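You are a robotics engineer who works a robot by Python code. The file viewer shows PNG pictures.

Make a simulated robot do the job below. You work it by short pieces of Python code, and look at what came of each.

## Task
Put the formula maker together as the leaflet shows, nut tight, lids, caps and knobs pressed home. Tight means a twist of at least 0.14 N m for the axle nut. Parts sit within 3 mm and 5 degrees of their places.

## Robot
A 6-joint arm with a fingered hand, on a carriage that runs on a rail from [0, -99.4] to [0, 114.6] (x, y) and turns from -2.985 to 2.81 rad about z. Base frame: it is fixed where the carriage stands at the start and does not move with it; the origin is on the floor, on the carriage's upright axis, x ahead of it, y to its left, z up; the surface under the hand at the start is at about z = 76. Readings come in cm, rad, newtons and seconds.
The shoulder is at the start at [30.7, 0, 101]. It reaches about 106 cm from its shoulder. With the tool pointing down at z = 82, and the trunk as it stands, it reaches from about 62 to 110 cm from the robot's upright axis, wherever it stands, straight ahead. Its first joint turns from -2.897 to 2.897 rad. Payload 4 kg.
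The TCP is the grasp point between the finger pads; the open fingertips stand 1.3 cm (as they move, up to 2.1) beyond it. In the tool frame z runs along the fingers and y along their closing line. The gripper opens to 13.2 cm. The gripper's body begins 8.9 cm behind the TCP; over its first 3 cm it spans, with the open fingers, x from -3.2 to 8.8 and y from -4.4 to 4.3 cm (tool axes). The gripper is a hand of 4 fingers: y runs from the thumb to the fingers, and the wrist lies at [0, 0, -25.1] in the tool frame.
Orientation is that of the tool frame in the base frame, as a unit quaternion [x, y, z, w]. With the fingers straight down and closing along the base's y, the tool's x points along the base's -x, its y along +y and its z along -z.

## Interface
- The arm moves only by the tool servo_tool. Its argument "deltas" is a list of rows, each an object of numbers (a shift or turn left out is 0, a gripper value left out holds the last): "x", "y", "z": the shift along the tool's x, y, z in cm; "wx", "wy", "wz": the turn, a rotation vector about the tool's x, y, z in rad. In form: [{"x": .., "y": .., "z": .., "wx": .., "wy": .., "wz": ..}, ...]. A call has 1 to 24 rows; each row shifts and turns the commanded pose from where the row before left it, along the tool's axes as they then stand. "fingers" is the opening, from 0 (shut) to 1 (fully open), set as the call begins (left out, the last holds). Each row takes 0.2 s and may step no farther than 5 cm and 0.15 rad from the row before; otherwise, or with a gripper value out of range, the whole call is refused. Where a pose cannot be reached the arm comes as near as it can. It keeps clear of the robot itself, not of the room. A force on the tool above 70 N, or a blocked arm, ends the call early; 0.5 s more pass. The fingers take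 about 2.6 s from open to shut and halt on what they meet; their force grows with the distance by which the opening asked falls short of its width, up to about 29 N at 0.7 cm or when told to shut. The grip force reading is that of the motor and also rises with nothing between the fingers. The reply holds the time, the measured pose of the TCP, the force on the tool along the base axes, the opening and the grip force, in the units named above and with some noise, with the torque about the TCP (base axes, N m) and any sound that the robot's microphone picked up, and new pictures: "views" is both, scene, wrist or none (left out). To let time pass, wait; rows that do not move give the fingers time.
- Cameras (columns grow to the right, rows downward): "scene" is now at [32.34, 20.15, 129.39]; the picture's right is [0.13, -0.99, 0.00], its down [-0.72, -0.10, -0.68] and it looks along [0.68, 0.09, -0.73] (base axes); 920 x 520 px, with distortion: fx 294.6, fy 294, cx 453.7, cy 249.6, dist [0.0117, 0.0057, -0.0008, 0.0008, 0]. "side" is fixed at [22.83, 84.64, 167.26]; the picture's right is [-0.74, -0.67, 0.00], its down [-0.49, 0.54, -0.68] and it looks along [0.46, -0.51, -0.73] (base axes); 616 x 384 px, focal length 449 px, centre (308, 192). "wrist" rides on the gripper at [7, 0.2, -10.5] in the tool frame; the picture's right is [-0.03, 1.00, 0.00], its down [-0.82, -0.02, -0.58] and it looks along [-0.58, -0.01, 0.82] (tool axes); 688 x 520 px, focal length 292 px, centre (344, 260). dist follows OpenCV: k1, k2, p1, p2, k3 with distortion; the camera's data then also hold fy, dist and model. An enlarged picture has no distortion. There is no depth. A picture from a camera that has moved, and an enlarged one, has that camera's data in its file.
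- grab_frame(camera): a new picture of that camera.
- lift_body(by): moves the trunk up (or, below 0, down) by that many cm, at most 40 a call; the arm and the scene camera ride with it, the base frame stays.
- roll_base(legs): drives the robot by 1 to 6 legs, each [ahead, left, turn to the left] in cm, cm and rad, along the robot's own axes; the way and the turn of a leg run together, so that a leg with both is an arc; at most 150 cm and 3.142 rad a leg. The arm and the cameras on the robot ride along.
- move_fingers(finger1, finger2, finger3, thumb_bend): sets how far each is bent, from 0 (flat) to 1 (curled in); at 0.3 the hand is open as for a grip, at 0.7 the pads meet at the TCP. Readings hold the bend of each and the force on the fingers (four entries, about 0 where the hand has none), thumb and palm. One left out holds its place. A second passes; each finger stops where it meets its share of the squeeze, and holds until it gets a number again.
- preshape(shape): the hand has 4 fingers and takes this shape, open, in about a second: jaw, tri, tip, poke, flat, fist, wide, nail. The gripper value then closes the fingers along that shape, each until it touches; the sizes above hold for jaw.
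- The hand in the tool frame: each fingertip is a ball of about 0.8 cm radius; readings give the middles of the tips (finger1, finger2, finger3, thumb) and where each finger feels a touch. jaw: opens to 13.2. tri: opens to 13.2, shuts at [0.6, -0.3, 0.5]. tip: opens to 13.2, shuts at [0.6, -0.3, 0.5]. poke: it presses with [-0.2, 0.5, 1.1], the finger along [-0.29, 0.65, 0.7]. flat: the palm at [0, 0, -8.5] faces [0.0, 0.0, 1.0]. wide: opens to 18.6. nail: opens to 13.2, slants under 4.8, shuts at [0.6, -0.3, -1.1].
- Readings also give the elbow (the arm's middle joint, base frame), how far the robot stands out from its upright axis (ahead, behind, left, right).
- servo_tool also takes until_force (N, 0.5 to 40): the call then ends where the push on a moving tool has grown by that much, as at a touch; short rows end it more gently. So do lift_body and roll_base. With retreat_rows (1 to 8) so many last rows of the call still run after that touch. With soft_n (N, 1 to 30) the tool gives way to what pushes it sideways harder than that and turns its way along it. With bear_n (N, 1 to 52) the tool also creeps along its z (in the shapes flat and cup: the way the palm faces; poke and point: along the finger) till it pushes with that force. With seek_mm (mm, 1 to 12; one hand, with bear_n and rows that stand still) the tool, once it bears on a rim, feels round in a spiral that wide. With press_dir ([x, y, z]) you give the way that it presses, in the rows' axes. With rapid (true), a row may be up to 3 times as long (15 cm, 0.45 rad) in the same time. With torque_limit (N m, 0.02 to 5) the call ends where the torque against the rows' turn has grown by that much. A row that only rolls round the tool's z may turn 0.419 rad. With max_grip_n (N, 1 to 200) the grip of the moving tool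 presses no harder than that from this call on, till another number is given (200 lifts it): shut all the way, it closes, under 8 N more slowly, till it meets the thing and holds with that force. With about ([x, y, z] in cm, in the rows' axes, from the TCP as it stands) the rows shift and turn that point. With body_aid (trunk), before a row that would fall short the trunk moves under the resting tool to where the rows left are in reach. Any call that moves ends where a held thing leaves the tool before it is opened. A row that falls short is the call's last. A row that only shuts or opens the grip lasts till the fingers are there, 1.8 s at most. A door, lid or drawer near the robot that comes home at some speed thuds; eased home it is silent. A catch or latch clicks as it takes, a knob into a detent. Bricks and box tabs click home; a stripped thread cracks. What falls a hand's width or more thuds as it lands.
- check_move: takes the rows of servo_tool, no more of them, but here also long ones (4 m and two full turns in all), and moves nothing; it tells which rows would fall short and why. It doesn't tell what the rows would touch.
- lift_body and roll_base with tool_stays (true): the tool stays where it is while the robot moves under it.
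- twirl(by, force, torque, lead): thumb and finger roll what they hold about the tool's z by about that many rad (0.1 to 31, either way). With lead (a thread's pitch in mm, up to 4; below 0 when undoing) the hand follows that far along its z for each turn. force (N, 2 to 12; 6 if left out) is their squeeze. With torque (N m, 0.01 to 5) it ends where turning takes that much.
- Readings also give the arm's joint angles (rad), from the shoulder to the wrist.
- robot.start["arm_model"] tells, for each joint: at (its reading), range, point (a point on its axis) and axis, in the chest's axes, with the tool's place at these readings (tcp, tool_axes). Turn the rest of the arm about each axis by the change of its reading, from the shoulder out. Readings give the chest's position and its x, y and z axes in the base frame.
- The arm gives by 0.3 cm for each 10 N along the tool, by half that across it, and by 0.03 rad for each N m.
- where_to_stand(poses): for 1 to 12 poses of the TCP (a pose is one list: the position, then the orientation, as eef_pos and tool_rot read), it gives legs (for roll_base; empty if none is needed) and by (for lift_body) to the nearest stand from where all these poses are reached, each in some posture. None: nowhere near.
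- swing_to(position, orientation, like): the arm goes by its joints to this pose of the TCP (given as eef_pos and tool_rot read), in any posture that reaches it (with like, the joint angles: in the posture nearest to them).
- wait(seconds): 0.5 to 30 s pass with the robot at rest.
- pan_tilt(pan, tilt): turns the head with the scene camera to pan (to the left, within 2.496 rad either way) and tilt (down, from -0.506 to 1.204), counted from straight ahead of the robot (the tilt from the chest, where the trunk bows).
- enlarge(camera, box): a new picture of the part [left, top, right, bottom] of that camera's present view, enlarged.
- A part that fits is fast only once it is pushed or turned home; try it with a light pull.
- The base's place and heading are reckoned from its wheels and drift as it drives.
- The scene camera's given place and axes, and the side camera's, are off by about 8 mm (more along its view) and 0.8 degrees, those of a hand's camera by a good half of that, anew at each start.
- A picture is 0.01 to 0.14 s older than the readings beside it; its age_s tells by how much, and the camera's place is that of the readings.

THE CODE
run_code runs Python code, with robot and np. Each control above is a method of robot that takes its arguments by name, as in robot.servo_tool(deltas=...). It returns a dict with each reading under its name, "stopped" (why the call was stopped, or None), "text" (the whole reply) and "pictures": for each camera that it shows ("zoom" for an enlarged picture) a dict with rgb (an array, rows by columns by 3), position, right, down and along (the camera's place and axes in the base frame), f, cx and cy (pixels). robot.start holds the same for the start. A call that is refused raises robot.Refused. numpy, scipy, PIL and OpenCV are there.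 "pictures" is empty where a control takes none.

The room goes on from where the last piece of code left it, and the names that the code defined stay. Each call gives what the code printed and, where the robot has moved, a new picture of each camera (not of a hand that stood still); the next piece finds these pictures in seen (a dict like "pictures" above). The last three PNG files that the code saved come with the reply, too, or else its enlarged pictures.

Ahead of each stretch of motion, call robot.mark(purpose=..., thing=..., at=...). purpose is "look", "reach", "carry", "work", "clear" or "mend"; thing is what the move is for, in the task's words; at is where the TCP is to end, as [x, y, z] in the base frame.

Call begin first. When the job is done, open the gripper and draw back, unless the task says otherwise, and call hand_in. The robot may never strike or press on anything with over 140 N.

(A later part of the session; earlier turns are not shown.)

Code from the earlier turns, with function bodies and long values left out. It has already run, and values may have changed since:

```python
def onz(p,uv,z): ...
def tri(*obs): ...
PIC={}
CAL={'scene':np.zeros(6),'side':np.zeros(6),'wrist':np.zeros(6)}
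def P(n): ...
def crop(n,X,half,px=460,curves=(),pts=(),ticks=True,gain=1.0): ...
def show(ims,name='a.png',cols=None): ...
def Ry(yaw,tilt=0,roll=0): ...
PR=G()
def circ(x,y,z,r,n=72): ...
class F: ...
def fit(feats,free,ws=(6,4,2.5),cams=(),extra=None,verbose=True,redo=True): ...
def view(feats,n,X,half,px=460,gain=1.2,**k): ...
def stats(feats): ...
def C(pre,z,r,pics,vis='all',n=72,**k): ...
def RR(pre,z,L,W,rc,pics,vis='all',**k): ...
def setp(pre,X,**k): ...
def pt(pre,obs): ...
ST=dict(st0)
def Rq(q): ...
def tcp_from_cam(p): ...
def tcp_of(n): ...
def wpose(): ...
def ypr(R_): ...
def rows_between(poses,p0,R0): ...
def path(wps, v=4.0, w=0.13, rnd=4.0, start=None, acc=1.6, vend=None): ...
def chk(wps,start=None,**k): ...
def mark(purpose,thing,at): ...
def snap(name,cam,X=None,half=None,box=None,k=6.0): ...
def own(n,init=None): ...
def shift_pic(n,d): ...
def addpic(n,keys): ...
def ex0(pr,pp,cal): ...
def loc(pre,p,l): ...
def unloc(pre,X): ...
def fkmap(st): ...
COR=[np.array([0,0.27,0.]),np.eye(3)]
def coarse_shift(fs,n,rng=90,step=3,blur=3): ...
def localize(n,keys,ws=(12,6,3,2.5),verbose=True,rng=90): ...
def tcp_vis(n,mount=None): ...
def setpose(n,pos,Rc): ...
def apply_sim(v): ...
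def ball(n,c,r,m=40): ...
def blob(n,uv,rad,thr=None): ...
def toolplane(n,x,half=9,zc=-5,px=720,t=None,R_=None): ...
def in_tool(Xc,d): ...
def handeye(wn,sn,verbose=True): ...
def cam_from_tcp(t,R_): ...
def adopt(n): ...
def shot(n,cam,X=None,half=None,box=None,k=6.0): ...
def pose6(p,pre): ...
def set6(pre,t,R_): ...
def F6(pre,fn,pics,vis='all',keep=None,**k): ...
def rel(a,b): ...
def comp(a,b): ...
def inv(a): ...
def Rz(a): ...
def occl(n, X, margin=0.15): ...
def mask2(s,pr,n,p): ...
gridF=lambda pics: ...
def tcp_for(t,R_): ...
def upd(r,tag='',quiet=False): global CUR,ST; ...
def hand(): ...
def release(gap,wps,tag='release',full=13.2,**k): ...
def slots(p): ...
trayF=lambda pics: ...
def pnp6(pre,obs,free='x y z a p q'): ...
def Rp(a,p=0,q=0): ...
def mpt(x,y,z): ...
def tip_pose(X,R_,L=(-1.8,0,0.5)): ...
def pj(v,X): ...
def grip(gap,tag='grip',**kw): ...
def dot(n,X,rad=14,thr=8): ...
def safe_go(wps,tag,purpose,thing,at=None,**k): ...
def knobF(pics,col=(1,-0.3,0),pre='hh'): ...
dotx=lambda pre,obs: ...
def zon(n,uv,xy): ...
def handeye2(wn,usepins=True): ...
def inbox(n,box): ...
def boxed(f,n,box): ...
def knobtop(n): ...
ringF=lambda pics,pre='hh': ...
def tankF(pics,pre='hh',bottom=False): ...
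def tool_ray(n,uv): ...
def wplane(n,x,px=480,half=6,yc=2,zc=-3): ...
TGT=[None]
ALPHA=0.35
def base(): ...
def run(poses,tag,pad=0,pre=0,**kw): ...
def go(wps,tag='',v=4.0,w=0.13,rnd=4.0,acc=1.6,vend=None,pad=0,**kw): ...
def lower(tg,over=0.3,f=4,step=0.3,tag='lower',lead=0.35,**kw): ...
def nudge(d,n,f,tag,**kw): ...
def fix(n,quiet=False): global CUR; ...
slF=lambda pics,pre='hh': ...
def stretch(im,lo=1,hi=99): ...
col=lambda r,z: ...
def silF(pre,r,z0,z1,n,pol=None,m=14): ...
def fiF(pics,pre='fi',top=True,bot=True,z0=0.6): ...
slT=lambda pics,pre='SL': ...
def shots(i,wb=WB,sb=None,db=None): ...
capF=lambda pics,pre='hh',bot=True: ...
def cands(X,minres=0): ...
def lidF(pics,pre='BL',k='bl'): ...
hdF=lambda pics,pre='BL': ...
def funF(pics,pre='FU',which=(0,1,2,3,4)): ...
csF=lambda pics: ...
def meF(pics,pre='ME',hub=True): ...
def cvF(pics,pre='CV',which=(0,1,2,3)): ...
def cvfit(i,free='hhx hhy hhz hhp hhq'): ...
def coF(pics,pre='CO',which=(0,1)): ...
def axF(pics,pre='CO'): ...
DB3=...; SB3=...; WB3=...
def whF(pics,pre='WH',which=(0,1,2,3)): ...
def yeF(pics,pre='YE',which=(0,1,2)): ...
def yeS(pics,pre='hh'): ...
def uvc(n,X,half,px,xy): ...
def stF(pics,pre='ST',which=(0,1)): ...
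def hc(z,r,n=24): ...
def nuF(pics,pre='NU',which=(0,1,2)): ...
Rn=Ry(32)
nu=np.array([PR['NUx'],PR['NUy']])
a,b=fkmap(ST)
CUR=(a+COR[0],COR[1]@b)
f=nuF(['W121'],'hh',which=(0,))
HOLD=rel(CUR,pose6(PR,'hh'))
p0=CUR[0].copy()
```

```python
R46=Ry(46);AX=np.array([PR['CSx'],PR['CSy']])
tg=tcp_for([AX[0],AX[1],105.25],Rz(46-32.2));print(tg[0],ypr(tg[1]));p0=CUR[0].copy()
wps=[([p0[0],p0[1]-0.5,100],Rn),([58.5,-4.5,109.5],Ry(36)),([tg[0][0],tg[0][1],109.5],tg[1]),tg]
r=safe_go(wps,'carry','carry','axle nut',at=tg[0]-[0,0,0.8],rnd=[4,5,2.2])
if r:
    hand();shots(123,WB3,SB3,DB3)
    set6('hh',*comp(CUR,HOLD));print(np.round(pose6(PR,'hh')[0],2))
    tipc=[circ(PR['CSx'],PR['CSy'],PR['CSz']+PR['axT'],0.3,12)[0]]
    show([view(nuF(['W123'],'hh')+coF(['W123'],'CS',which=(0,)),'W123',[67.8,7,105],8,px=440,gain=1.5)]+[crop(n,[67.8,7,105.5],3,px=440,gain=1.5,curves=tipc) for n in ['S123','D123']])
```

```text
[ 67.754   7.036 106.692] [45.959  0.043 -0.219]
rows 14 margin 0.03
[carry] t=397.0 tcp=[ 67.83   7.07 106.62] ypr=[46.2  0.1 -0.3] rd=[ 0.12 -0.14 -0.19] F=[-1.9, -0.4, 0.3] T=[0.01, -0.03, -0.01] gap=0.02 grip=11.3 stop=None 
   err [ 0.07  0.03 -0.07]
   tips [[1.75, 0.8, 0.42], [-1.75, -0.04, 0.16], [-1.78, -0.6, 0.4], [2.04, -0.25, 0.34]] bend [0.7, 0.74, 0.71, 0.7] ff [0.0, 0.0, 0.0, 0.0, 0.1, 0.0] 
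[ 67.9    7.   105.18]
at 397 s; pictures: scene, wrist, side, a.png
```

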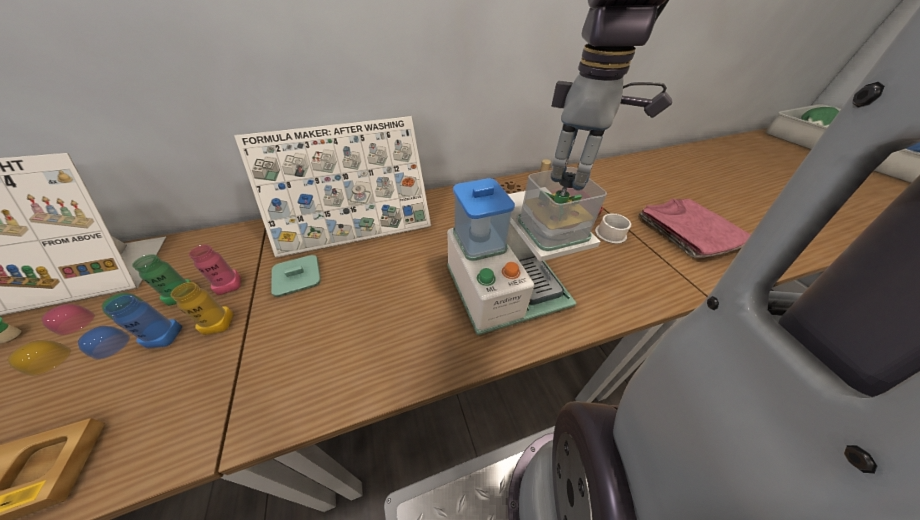

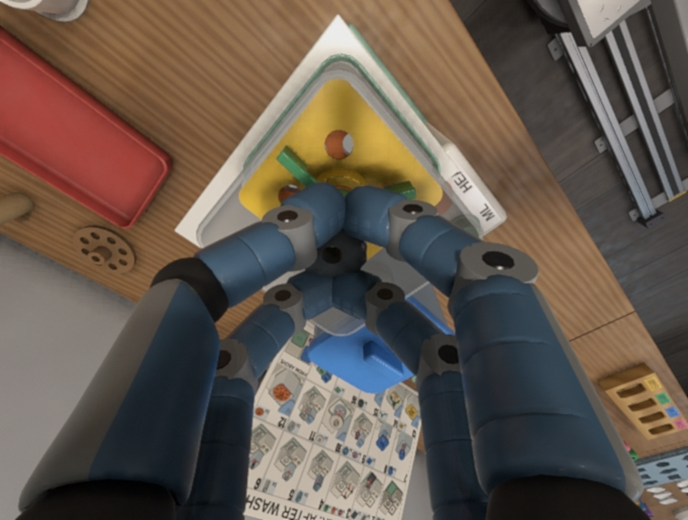

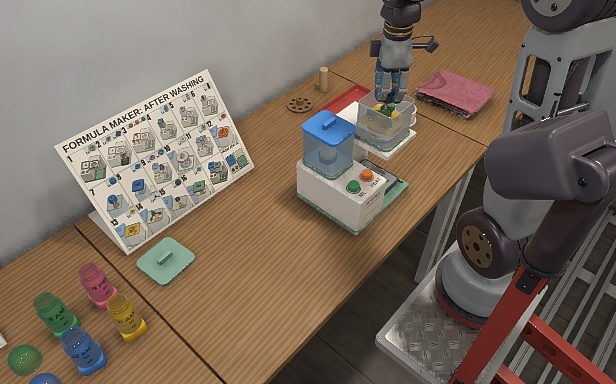

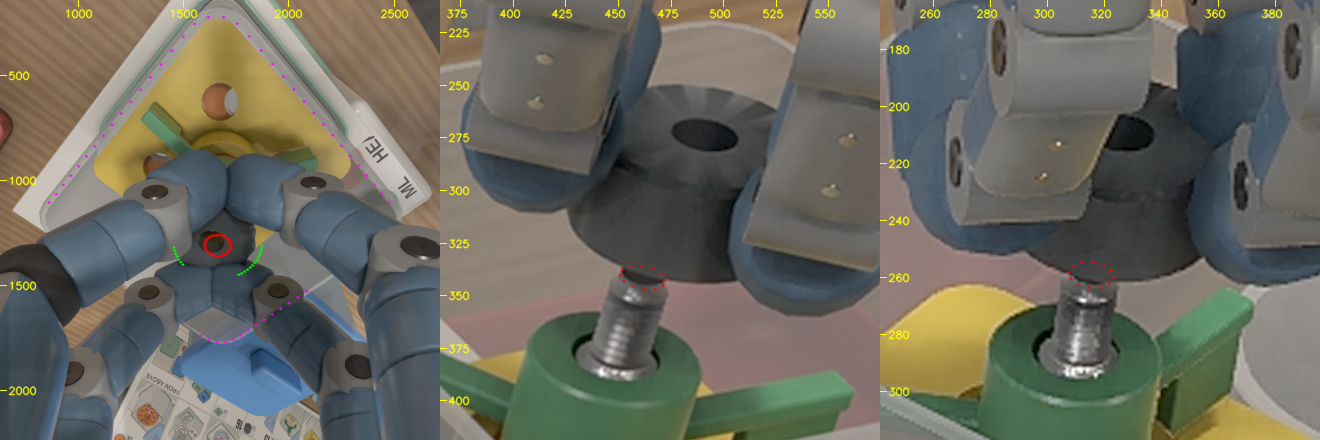

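```python
fs=coF(['W123'],'CS',which=(0,));fs[0].keep=lambda X:(X[:,0]+X[:,1]<73.5)
fit(fs,[],ws=(16,8,3),cams=('W123',));stats(fs);fix('W123')
for n in ['W123','S123','D123']: PIC[n]['occ']=False
t,e=tri((P('W123'),uvc('W123',[67.8,7,105],8,440,(213,242))),(P('S123'),uvc('S123',[67.8,7,105.5],3,440,(265,134))));print(t,e)
set6('hh',t-[0,0,PR['nH']],np.eye(3))
f=nuF(['W123','S123'],'hh',which=(0,))+nuF(['S123','D123'],'hh',which=(2,))
f[1].pol=(1,1,1);f[1].keep=lambda X:(np.abs(np.degrees(np.arctan2(X[:,1],X[:,0]))-115)<42)
fit(f,'hhx hhy hhz hhp hhq',ws=(10,5,3));stats(f)
print('in tool',np.round(rel(CUR,pose6(PR,'hh'))[0],2))
allf=nuF(['W123','S123','D123'],'hh')
show([view(allf,n,[67.8,7,105.8],2.6,px=440,gain=1.7) for n in ['W123','S123','D123']])
```

```text
W123 [ 0.005 -0.018 -0.012  0.    -0.     0.   ] [0.02  0.086 0.124 0.002 0.002 0.001]
0 W123:14/0.2 | 
fix W123 tcp [ 67.81   7.06 106.62] [46.2  0.1 -0.3] cor [-0.09  0.06  0.26] [ 1.  -1.2 -2.8]
[ 67.778   6.7   106.764] [0.01, 0.01]
hhx=67.81(0.03) hhy=6.64(0.03) hhz=105.39(0.01) hhp=-0.32(1.15) hhq=0.28(1.17)
0 W123:36/0.3 S123:36/0.9 | 1 S123:0/0.0 D123:0/0.0 | 
in tool [ 0.29 -0.28  1.23]
at 397 s; pictures: a.png
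```

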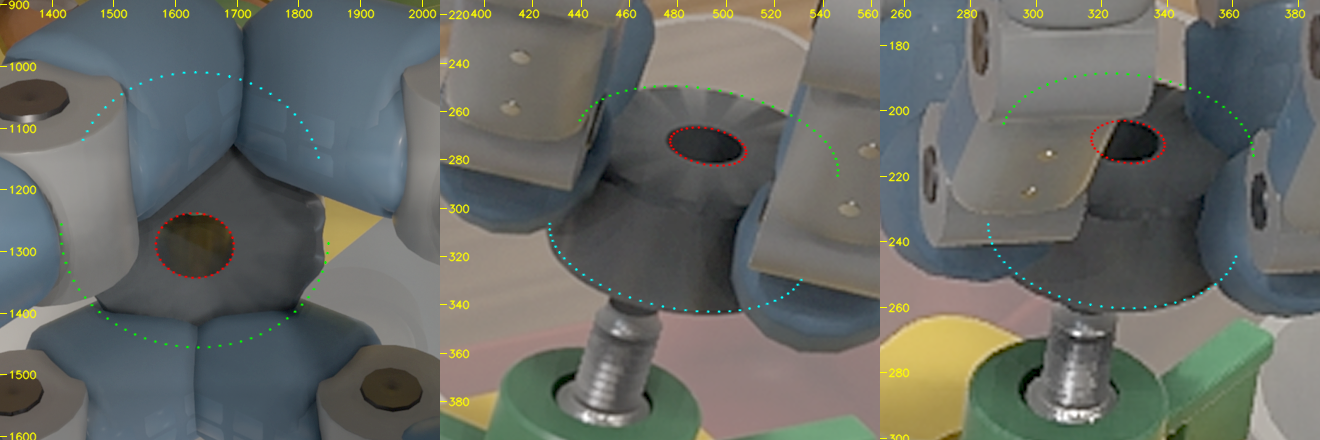

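```python
HOLD=rel(CUR,pose6(PR,'hh'))
TGT[0]=None;p0,R0=CUR[0].copy(),CUR[1]
poses=[(p0+d,R0) for d in [[0.01,0.2,-0.15],[0.02,0.33,-0.35],[0.02,0.33,-0.55]]]
r=run(poses,'centre',until_force=2.5);hand()
def nutshot(i,show_=True):
    shots(i,[230,150,460,350],[535,150,605,225],[365,75,415,130])
    for n in 'WSD': PIC[n+str(i)]['occ']=False
nutshot(124)
set6('hh',*comp(CUR,HOLD));print(np.round(pose6(PR,'hh')[0],2))
allf=nuF(['W124','S124','D124'],'hh')
show([view(allf,n,[67.8,7,105.3],2.6,px=440,gain=1.7) for n in ['W124','S124','D124']])
```

```text
[centre] t=398.0 tcp=[ 67.72   7.32 106.04] ypr=[46.1  0.1 -0.2] rd=[ 0.25 -0.13 -0.31] F=[1.1, 0.1, 0.4] T=[-0.01, 0.0, 0.03] gap=0.02 grip=11.2 stop=None 
   err [-0.11 -0.06 -0.02]
   tips [[1.72, 0.83, 0.52], [-1.83, 0.02, 0.26], [-1.78, -0.6, 0.4], [2.04, -0.25, 0.34]] bend [0.7, 0.74, 0.71, 0.7] ff [0.0, 0.0, 0.0, 0.0, 0.0, 0.0] 
[ 67.72   6.91 104.81]
at 398 s; pictures: scene, wrist, side, a.png
```

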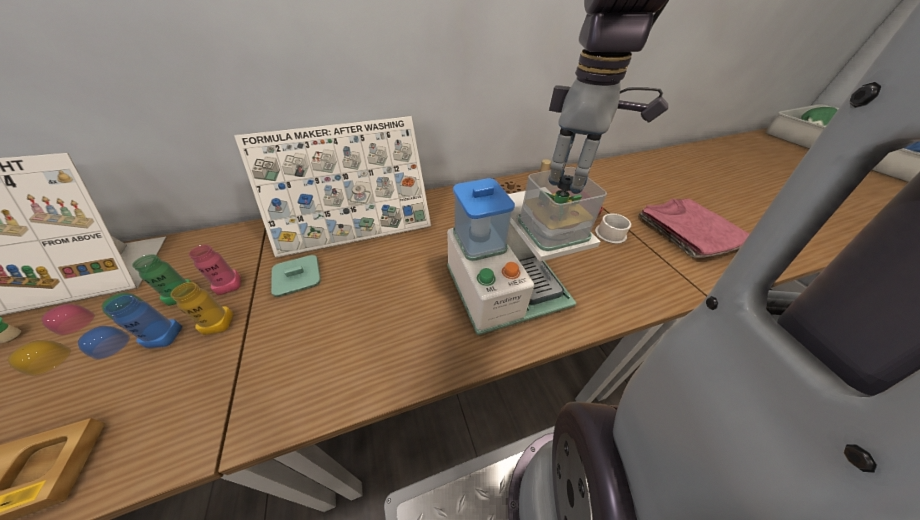

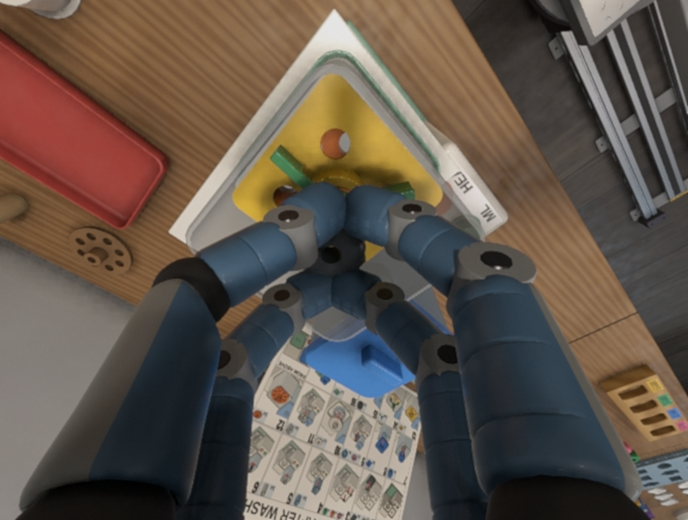

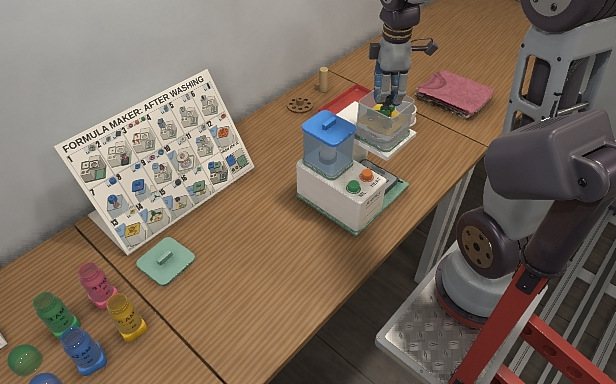

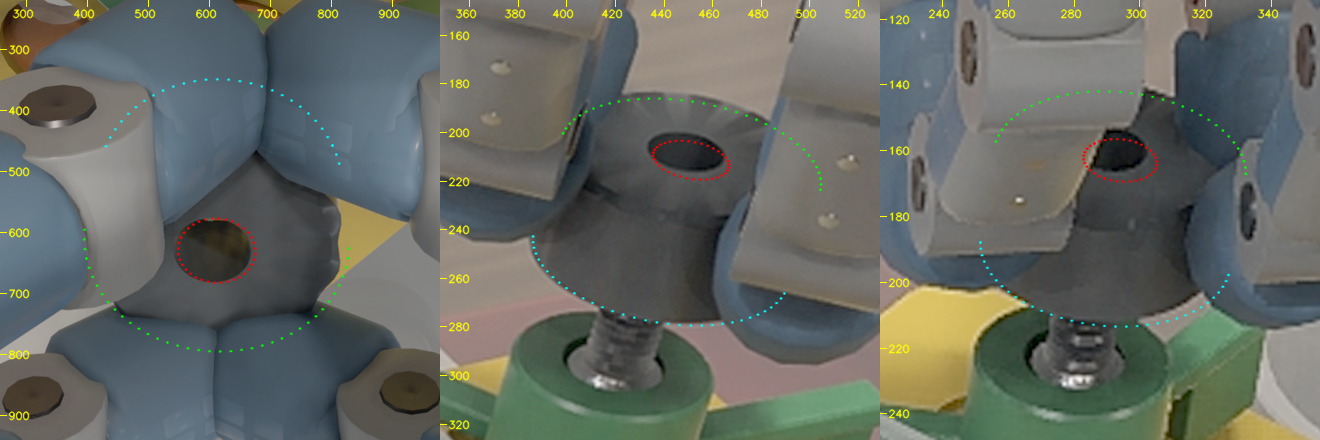

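```python
import inspect
print({k:round(v,2) for k,v in PR.items() if k[:2] in('hh','nu','NU','CO','CS','ax','co','st','ST','GL','gl')})
print(HOLD, TGT, CUR, COR)
nutshot(125)
X=np.array([67.8,6.96,104.9])
show([crop(n,X,2.6,px=520) for n in ('W125','S125','D125')])
hand()
print({k:np.round(CAL[k],4) for k in list(CAL)[-8:]})
```

```text
{'nux': np.float64(57.37), 'nuy': np.float64(-5.23), 'nuz': np.float64(77.83), 'nuri': 0.43, 'nuR': 1.47, 'nub': np.float64(76.44), 'cox': np.float64(60.23), 'coy': np.float64(61.57), 'coz': np.float64(86.18), 'coL': 9.97, 'coW': 9.97, 'corc': 1.23, 'coa': np.float64(0.08), 'cob': np.float64(76.48), 'glx': np.float64(90.1), 'gly': np.float64(60.87), 'glz': np.float64(77.59), 'glL': np.float64(10.78), 'glW': np.float64(10.69), 'glrc': np.float64(1.66), 'gla': np.float64(4.58), 'glb': np.float64(76.82), 'hhx': 67.72, 'hhy': 6.91, 'hhz': 104.81, 'hha': -0.11, 'hhp': -0.22, 'hhq': 0.33, 'COx': 60.24, 'COy': 61.56, 'COz': 76.49, 'COa': 0.16, 'COp': 0.0, 'COq': 0.0, 'coH': 9.76, 'cow': 0.23, 'axr': 0.55, 'axS': 7.8, 'axT': 9.08, 'axt': 0.4, 'coF': 3.37, 'CSx': 67.83, 'CSy': 6.98, 'CSz': 95.5, 'CSa': -0.04, 'CSp': 0.0, 'CSq': 0.0, 'STx': 91.43, 'STy': 10.21, 'STz': 76.49, 'STa': 0.0, 'STp': 0.0, 'STq': 0.0, 'NUx': 57.36, 'NUy': -5.22, 'NUz': 76.49, 'NUa': 0.0, 'NUp': 0.0, 'NUq': 0.0}
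(array([ 0.293, -0.284,  1.23 ]), array([[-0.692, -0.722,  0.009],
       [-0.722,  0.692, -0.005],
       [-0.002, -0.01 , -1.   ]])) [(array([ 67.827,   7.385, 106.067]), array([[-0.692, -0.722,  0.003],
       [-0.722,  0.692, -0.005],
       [ 0.001, -0.006, -1.   ]]))] (array([ 67.719,   7.321, 106.042]), array([[-0.693, -0.721,  0.002],
       [-0.721,  0.693, -0.004],
       [ 0.002, -0.004, -1.   ]])) [array([-0.085,  0.06 ,  0.259]), array([[ 1.   ,  0.003, -0.001],
       [-0.003,  1.   , -0.001],
       [ 0.001,  0.001,  1.   ]])]
   tips [[1.72, 0.83, 0.52], [-1.83, 0.02, 0.26], [-1.78, -0.6, 0.4], [2.04, -0.25, 0.34]] bend [0.7, 0.74, 0.71, 0.7] ff [0.0, 0.0, 0.0, 0.0, 0.0, 0.0] 
{'S123': array([0., 0., 0., 0., 0., 0.]), 'D123': array([0., 0., 0., 0., 0., 0.]), 'W124': array([0., 0., 0., 0., 0., 0.]), 'S124': array([0., 0., 0., 0., 0., 0.]), 'D124': array([0., 0., 0., 0., 0., 0.]), 'W125': array([0., 0., 0., 0., 0., 0.]), 'S125': array([0., 0., 0., 0., 0., 0.]), 'D125': array([0., 0., 0., 0., 0., 0.])}
at 398 s; pictures: a.png
```

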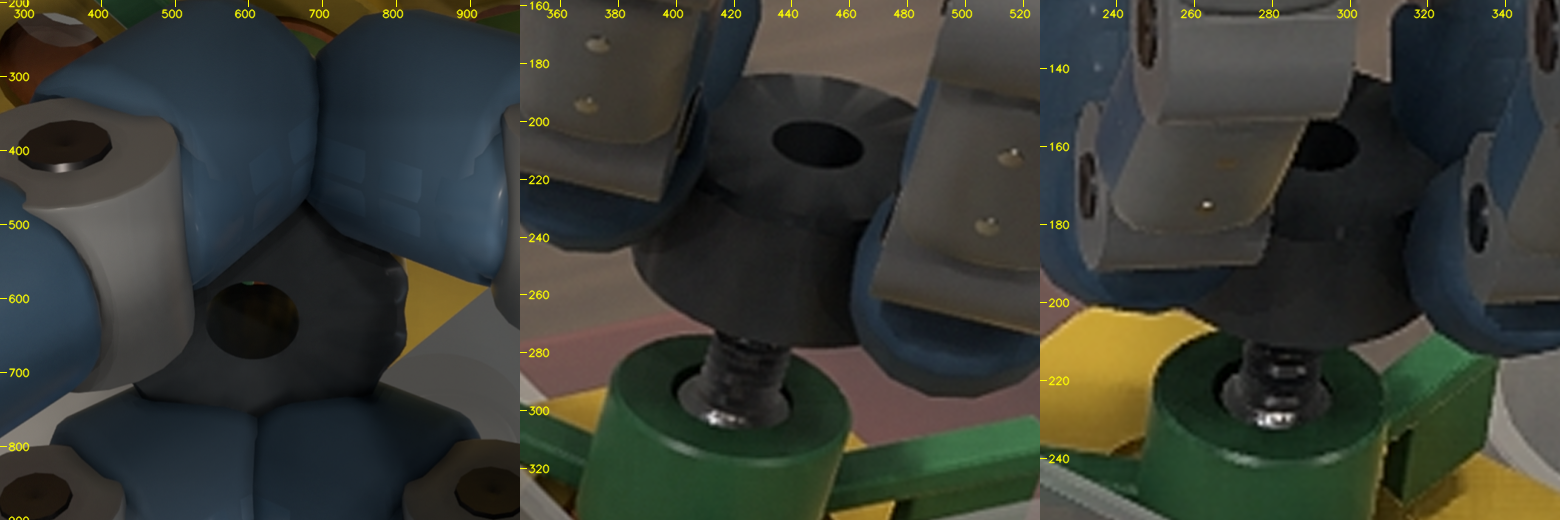

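```python
pics=['W125','S125','D125']
X=np.array([67.8,6.96,104.9])
o=[(P('W125'),uvc('W125',X,2.6,520,(252,320))),(P('S125'),uvc('S125',X,2.6,520,(298,144.5))),(P('D125'),uvc('D125',X,2.6,520,(270,145)))]
print(tri(*o),tri(*o[1:]))
for a,b in o: print(onz(a,b,106.15),onz(a,b,106.25))
# axle shoulder centre in S and D
o2=[(P('S125'),uvc('S125',X,2.6,520,(213,395))),(P('D125'),uvc('D125',X,2.6,520,(232,393)))]
print(tri(*o2))
for a,b in o2: print(onz(a,b,103.28))
fs=nuF(pics,'hh')
ax=[F6('CS',lambda p:circ(0,0,p.axS,p.axr,24),pics),F6('CS',lambda p:circ(0,0,p.axS-0.03,1.05,36),pics),F6('CS',lambda p:circ(0,0,p.axS+0.4,p.axt,20),pics)]
show([view(fs+ax,n,X,2.6,px=520,gain=1.6) for n in pics])
for n in pics: print(n,P(n)['position'],PIC[n].get('calkey'))
```

```text
(array([ 67.843,   6.887, 106.151]), [0.1, 0.02, 0.09]) (array([ 68.028,   6.722, 106.038]), [0.0, 0.0])
[ 67.733   6.852 106.15 ] [ 67.681   6.808 106.25 ]
[ 67.87    6.866 106.15 ] [ 67.733   6.989 106.25 ]
[ 67.948   6.856 106.15 ] [ 67.874   6.982 106.25 ]
(array([ 67.882,   6.961, 103.25 ]), [0.01, 0.01])
[ 67.855   6.98  103.28 ]
[ 67.855   7.013 103.28 ]
W125 [ 62.633   2.561 115.937] W125
S125 [ 32.011  39.157 132.374] S125
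D125 [ 22.969  83.947 167.254] D125
at 398 s; pictures: a.png
```

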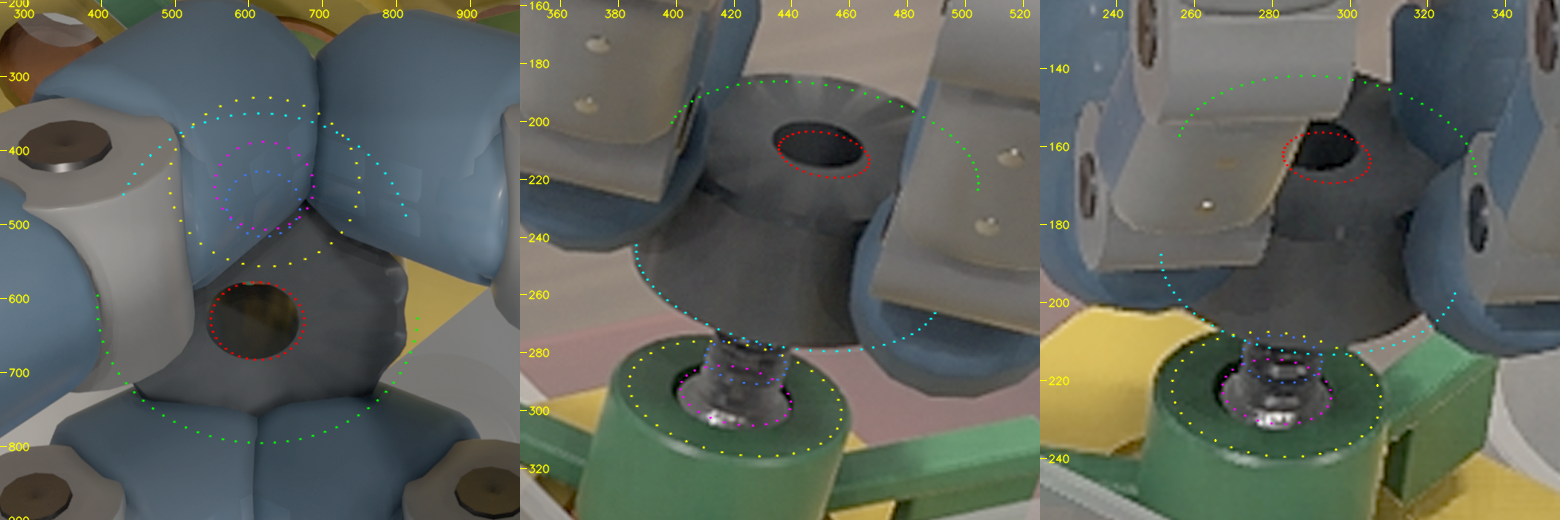

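```python
set6('hh',np.array([67.82,6.91,104.84]),np.eye(3))
HOLD=rel(CUR,pose6(PR,'hh')) if False else HOLD
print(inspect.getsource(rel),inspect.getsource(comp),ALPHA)
p0,R0=base();print(p0,CUR[0])
mark('carry','axle nut',[67.8,7.35,105.6])
TGT[0]=None
p0,R0=CUR
poses=[(p0+np.array([0.04,0.06,-0.1]),R0)]+[(p0+np.array([0.04,0.06,-0.1-0.1*i]),R0) for i in range(1,7)]
r=run(poses,'nut down',until_force=2.5)
hand()
nutshot(126)
X=np.array([67.8,6.96,104.7])
show([crop(n,X,2.6,px=520,gain=1.5) for n in ('W126','S126','D126')])
```

```text
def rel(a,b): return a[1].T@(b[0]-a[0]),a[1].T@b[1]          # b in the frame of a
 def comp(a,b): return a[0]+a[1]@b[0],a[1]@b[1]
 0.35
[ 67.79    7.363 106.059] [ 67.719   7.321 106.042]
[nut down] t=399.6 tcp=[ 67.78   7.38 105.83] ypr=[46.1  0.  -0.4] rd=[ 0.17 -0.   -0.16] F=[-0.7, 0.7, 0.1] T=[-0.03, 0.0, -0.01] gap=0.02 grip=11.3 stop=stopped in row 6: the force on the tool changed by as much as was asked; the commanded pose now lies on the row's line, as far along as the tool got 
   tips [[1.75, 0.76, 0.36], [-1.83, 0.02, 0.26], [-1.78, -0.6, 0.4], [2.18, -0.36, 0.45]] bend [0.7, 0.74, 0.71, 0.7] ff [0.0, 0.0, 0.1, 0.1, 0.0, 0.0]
at 400 s; pictures: scene, wrist, side, a.png
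```

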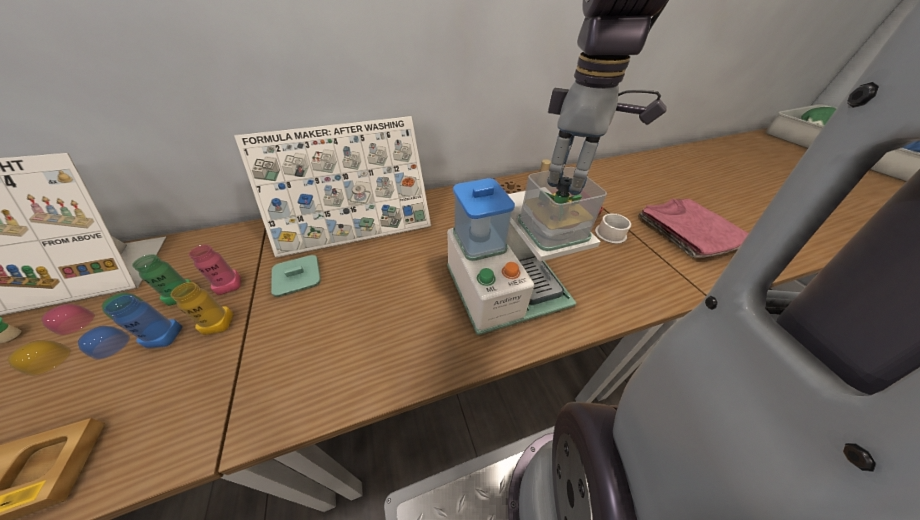

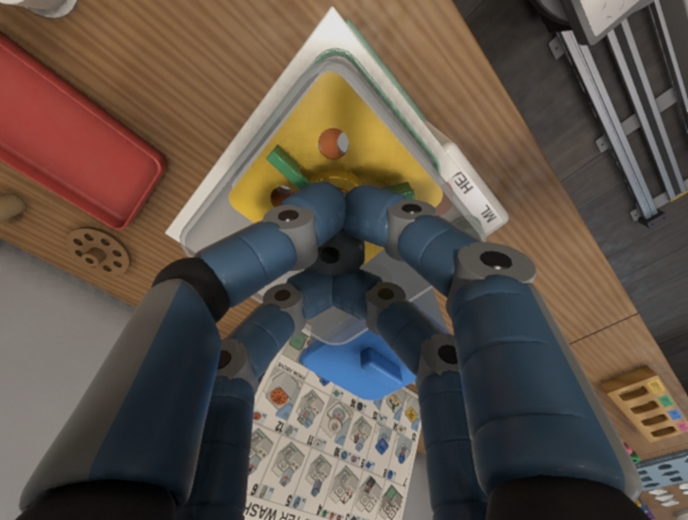

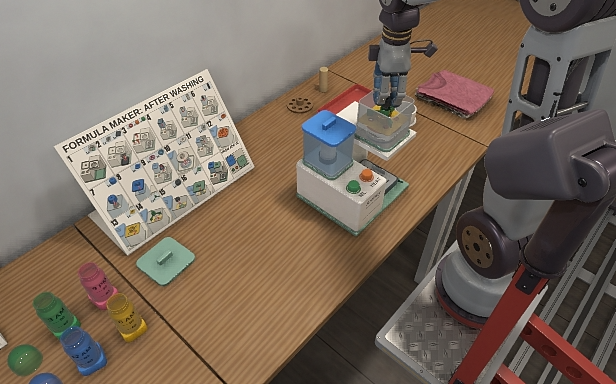

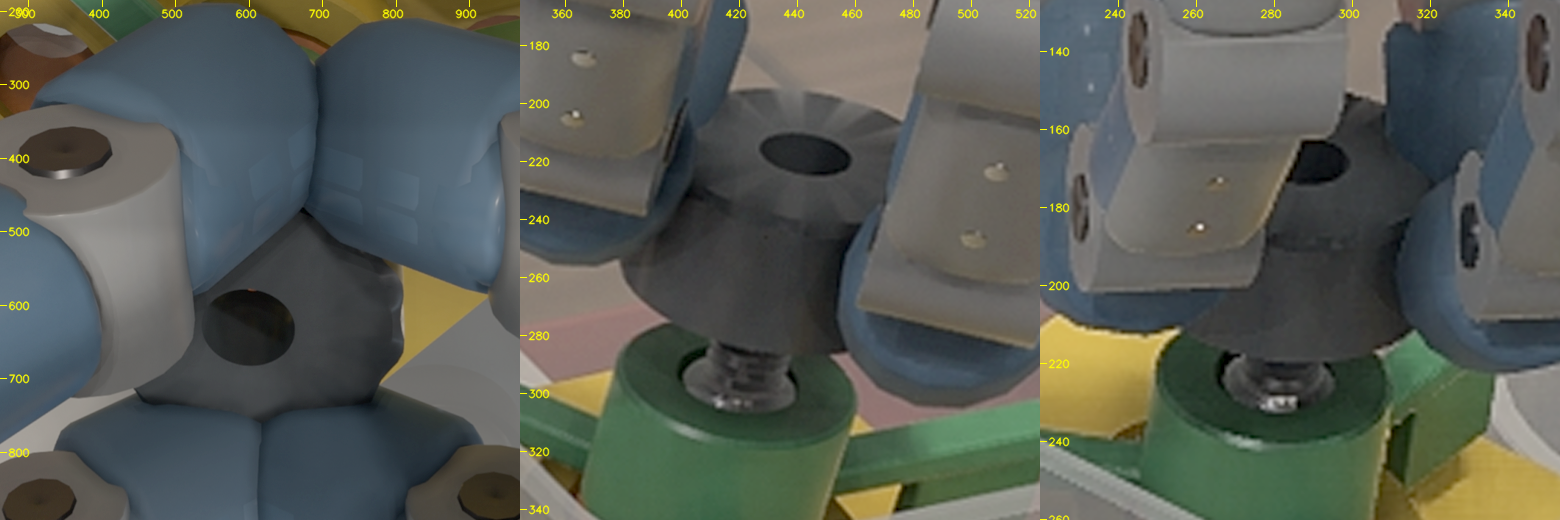

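```python
X=np.array([67.8,6.96,104.7])
o=[(P('W126'),uvc('W126',X,2.6,520,(248.5,327))),(P('S126'),uvc('S126',X,2.6,520,(285.5,154))),(P('D126'),uvc('D126',X,2.6,520,(262,162)))]
print(tri(*o),tri(*o[1:]))
for a,b in o: print(onz(a,b,105.9),onz(a,b,106.0))
o2=[(P('S126'),uvc('S126',X,2.6,520,(220,384))),(P('D126'),uvc('D126',X,2.6,520,(238,384)))]
print(tri(*o2))
for a,b in o2: print(onz(a,b,103.28))
print(ST['joint angles'])
print(ST['text'])
```

```text
(array([ 67.916,   6.955, 105.817]), [0.03, 0.02, 0.03]) (array([ 67.982,   6.892, 105.771]), [0.02, 0.02])
[ 67.84   6.91 105.9 ] [ 67.788   6.866 106.   ]
[ 67.827   7.02  105.9  ] [ 67.692   7.142 106.   ]
[ 67.877   7.081 105.9  ] [ 67.804   7.206 106.   ]
(array([ 67.816,   6.98 , 103.213]), [0.02, 0.02])
[ 67.756   7.024 103.28 ]
[ 67.756   7.091 103.28 ]
[0.415, 0.052, 0.0, 2.016, -0.005, 1.068, -2.789]
clock: 399.6
eef_pos: [67.94, 7.31, 105.68]
tool_rot: [-0.393, 0.919, -0.002, 0.001]
contact_force: [-0.7, 0.7, 0.1]
ft_torque: [-0.03, 0.0, -0.01]
finger_gap: 0.02
grip_force: 11.3
shape: jaw
bend: [0.7, 0.74, 0.71, 0.7]
finger forces: [0.0, 0.0, 0.1, 0.1, 0.0, 0.0]
fingertips: [[1.75, 0.76, 0.36], [-1.83, 0.02, 0.26], [-1.78, -0.6, 0.4], [2.18, -0.36, 0.45]]
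joint angles: [0.415, 0.052, 0.0, 2.016, -0.005, 1.068, -2.789]
elbow: [35.95, 21.6, 145.09]
joints allow a turn about the tool's z of: [5.76, -0.175]
trunk travel left (down, up): [-34.5, 28.3]
robot x, y, heading: [-0.37, 24.16, 0.001]
stands out: [73.7, 30.0, 113.8, 146.2]
chest position: [30.09, 23.99, 102.99]
chest axes: [[1.0, 0.0023, 0.0], [-0.0023, 1.0, 0.0], [0.0, 0.0, 1.0]]
head pan, tilt: [-0.328, 0.759]
stopped in row 6: the force on the tool changed by as much as was asked; the commanded pose now lies on the row's line, as far along as the tool got
at 400 s; pictures: none, as the robot has not moved
```

```python
mark('work','axle nut',[67.8,7.0,105.6])
rows=[{'wz':a} for a in [0.08,0.16]+[0.26]*20+[0.16,0.08]]
print(sum(r['wz'] for r in rows))
try:
    r=upd(robot.servo_tool(deltas=rows,about=[0.28,-0.35,0.6],bear_n=3,torque_limit=0.13),'turn1')
except robot.Refused as e:
    print('refused',e)
TGT[0]=None
hand()
nutshot(127)
X=np.array([67.8,6.96,104.7])
show([crop(n,X,2.6,px=520,gain=1.5) for n in ('W127','S127','D127')])
```

```text
5.680000000000001
[turn1] t=404.9 tcp=[ 67.43   7.34 105.18] ypr=[80.4 -0.   0.1] rd=[ 0.24 -0.2  -0.22] F=[-1.1, 0.0, 1.7] T=[0.04, 0.0, 0.06] gap=0.02 grip=13.8 stop=None 
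   tips [[1.84, 0.59, 0.53], [-1.8, 0.11, 0.34], [-1.78, -0.6, 0.4], [2.11, -0.01, 0.44]] bend [0.71, 0.73, 0.71, 0.7] ff [0.0, 0.0, 0.0, 0.0, 0.1, 0.0]
at 405 s; pictures: scene, wrist, side, a.png
```

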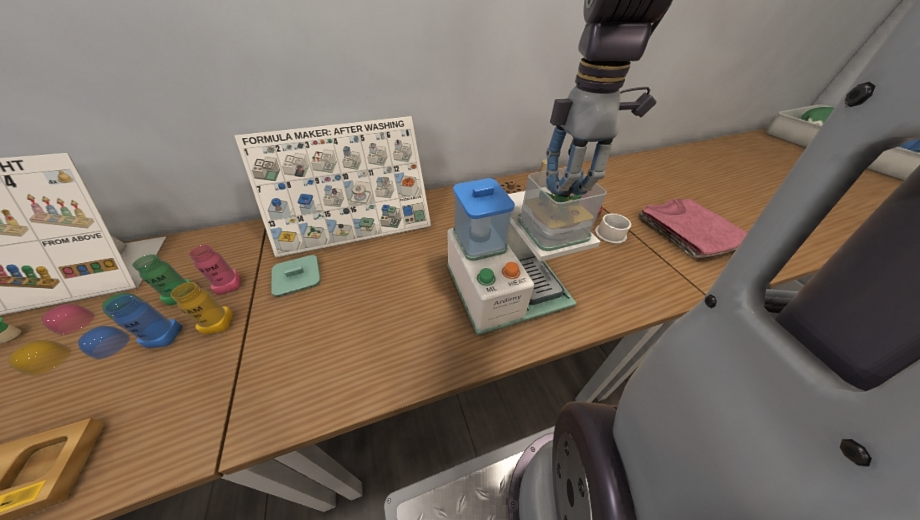

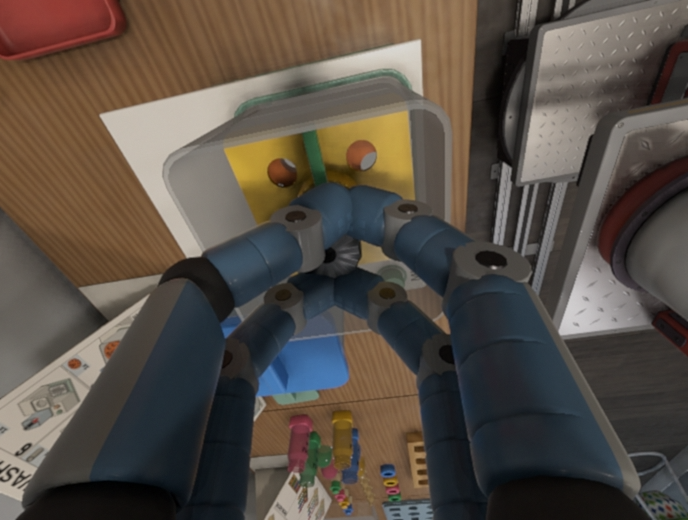

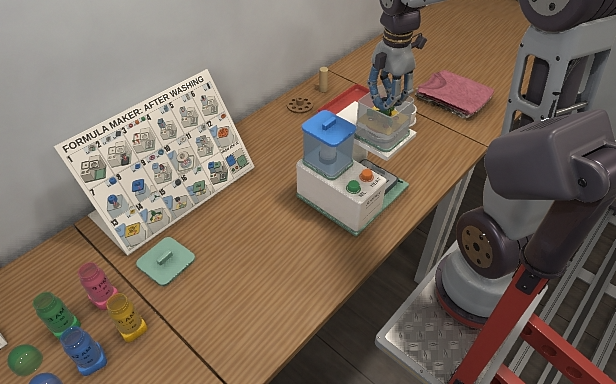

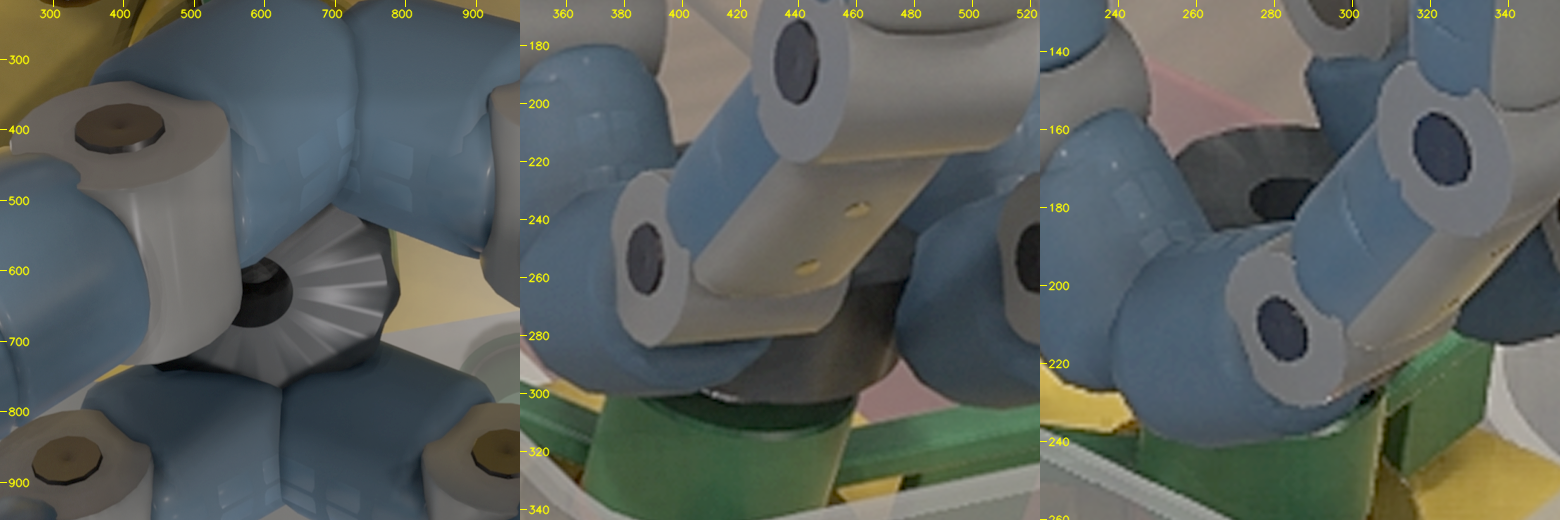

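```python
X=np.array([67.8,6.96,104.7])
uv=uvc('W127',X,2.6,520,(248,291));t,R_=tcp_vis('W127');print(t,CUR[0])
for z in (105.15,105.25,105.35):
    q=onz(P('W127'),uv,z);print(q,R_.T@(q-t))
# nut bottom height from scene: near edge of the bottom circle
set6('hh',np.array([67.82,6.98,103.93]),np.eye(3))
fs=nuF(['W127','S127','D127'],'hh')
show([view(fs,n,X,2.6,px=520,gain=1.6) for n in ['W127','S127','D127']])
```

```text
[ 67.425   7.339 105.178] [ 67.425   7.339 105.178]
[ 67.914   7.007 105.15 ] [ 0.246 -0.537  0.027]
[ 67.894   6.942 105.25 ] [ 0.314 -0.528 -0.073]
[ 67.874   6.876 105.35 ] [ 0.381 -0.519 -0.173]
at 405 s; pictures: a.png
```

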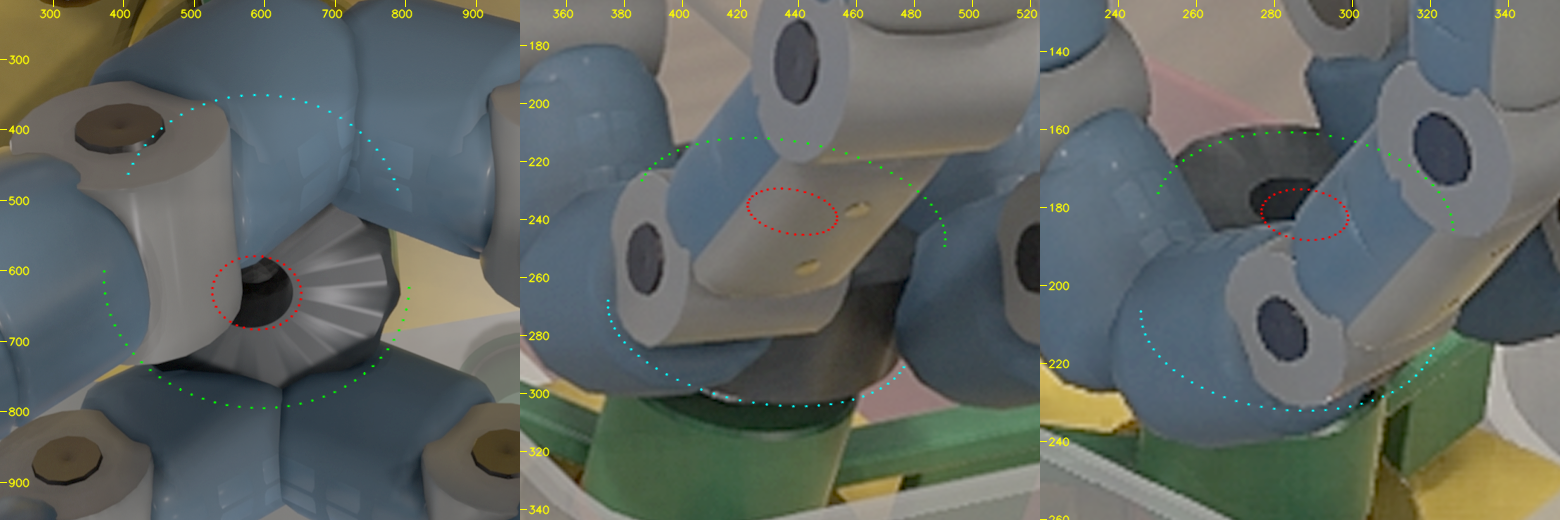

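```python
mark('work','axle nut',[67.85,6.98,105.15])
r=upd(robot.servo_tool(deltas=[{'x':0.0}],fingers=2.1/13.2),'open');hand()
if ST['finger_gap']>1.6 and max(ST['finger forces'])<1:
    rows=[{'x':0.28,'y':-0.48,'wz':-0.08},{'wz':-0.25}]+[{'wz':-0.41}]*12+[{'wz':-0.28},{'wz':-0.12}]
    print(sum(r['wz'] for r in rows))
    r=upd(robot.servo_tool(deltas=rows),'back');hand()
TGT[0]=None
nutshot(128)
X=np.array([67.8,6.96,104.7])
fs=nuF(['W128','S128','D128'],'hh')
show([view(fs,n,X,2.6,px=520,gain=1.6) for n in ['W128','S128','D128']])
```

```text
[open] t=406.2 tcp=[ 67.24   7.41 105.48] ypr=[80.4  0.3  0.6] rd=[ 0.25 -0.17 -0.22] F=[-9.8, 3.7, 12.2] T=[-0.15, 0.3, 0.14] gap=2.07 grip=0.0 stop=None mean force: [-5.98, 2.29, 6.38]
   tips [[1.78, 1.28, 0.23], [-1.85, 1.71, 0.53], [-1.8, -1.17, 0.29], [1.84, -1.71, 0.36]] bend [0.68, 0.65, 0.68, 0.63] ff [9.7, 2.0, 16.7, 0.0, 17.6, 0.1] [[1.92, 3.16, -0.19], [-1.77, 3.73, -0.25], [-1.24, -1.47, 0.3], [1.36, -2.06, 0.61]]
at 407 s; pictures: scene, wrist, side, a.png
```

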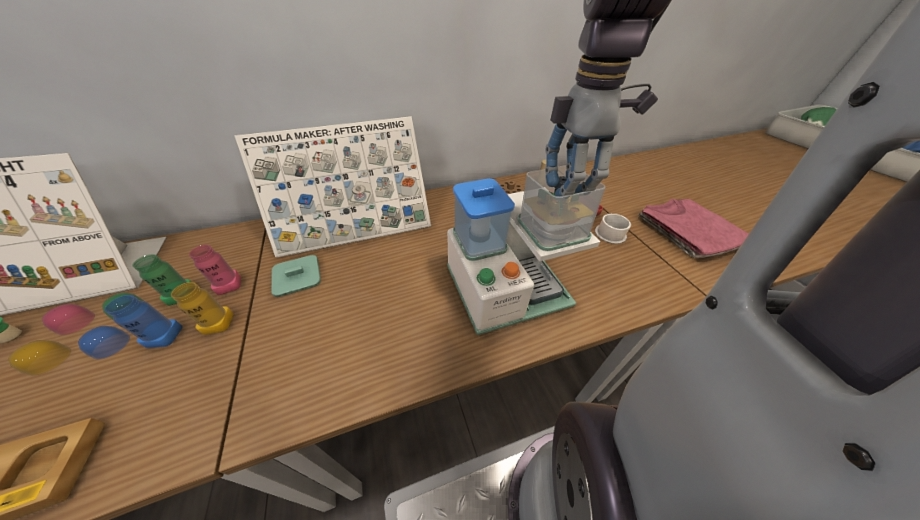

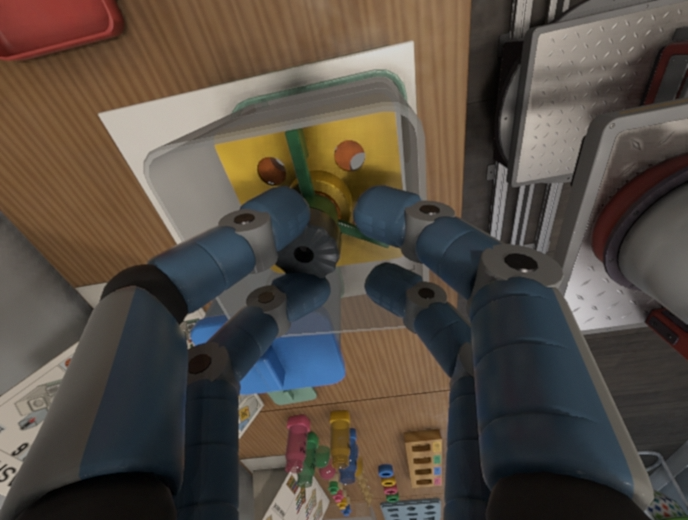

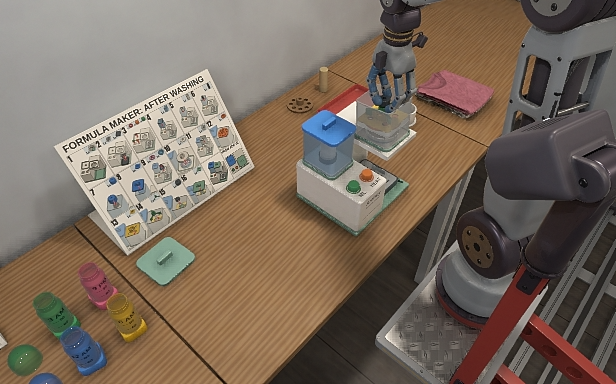

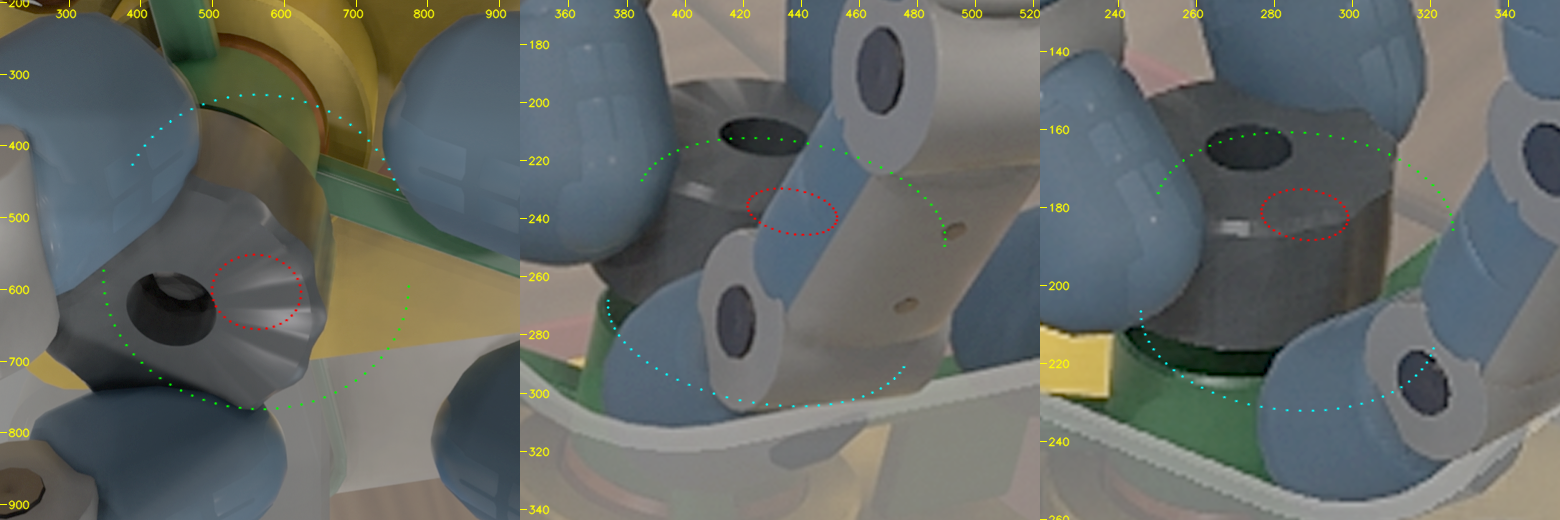

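```python
shots(129,WB3,SB3,DB3)
for n in 'WSD': PIC[n+'129']['occ']=False
X=np.array([67.8,6.96,100])
pics=['W129','S129','D129']
fs=coF(pics,'CS',(0,1,2)) if True else None
show([view(fs,n,X,9,px=700,gain=1.2) for n in ['S129','D129']])
```

```text
at 407 s; pictures: a.png
```

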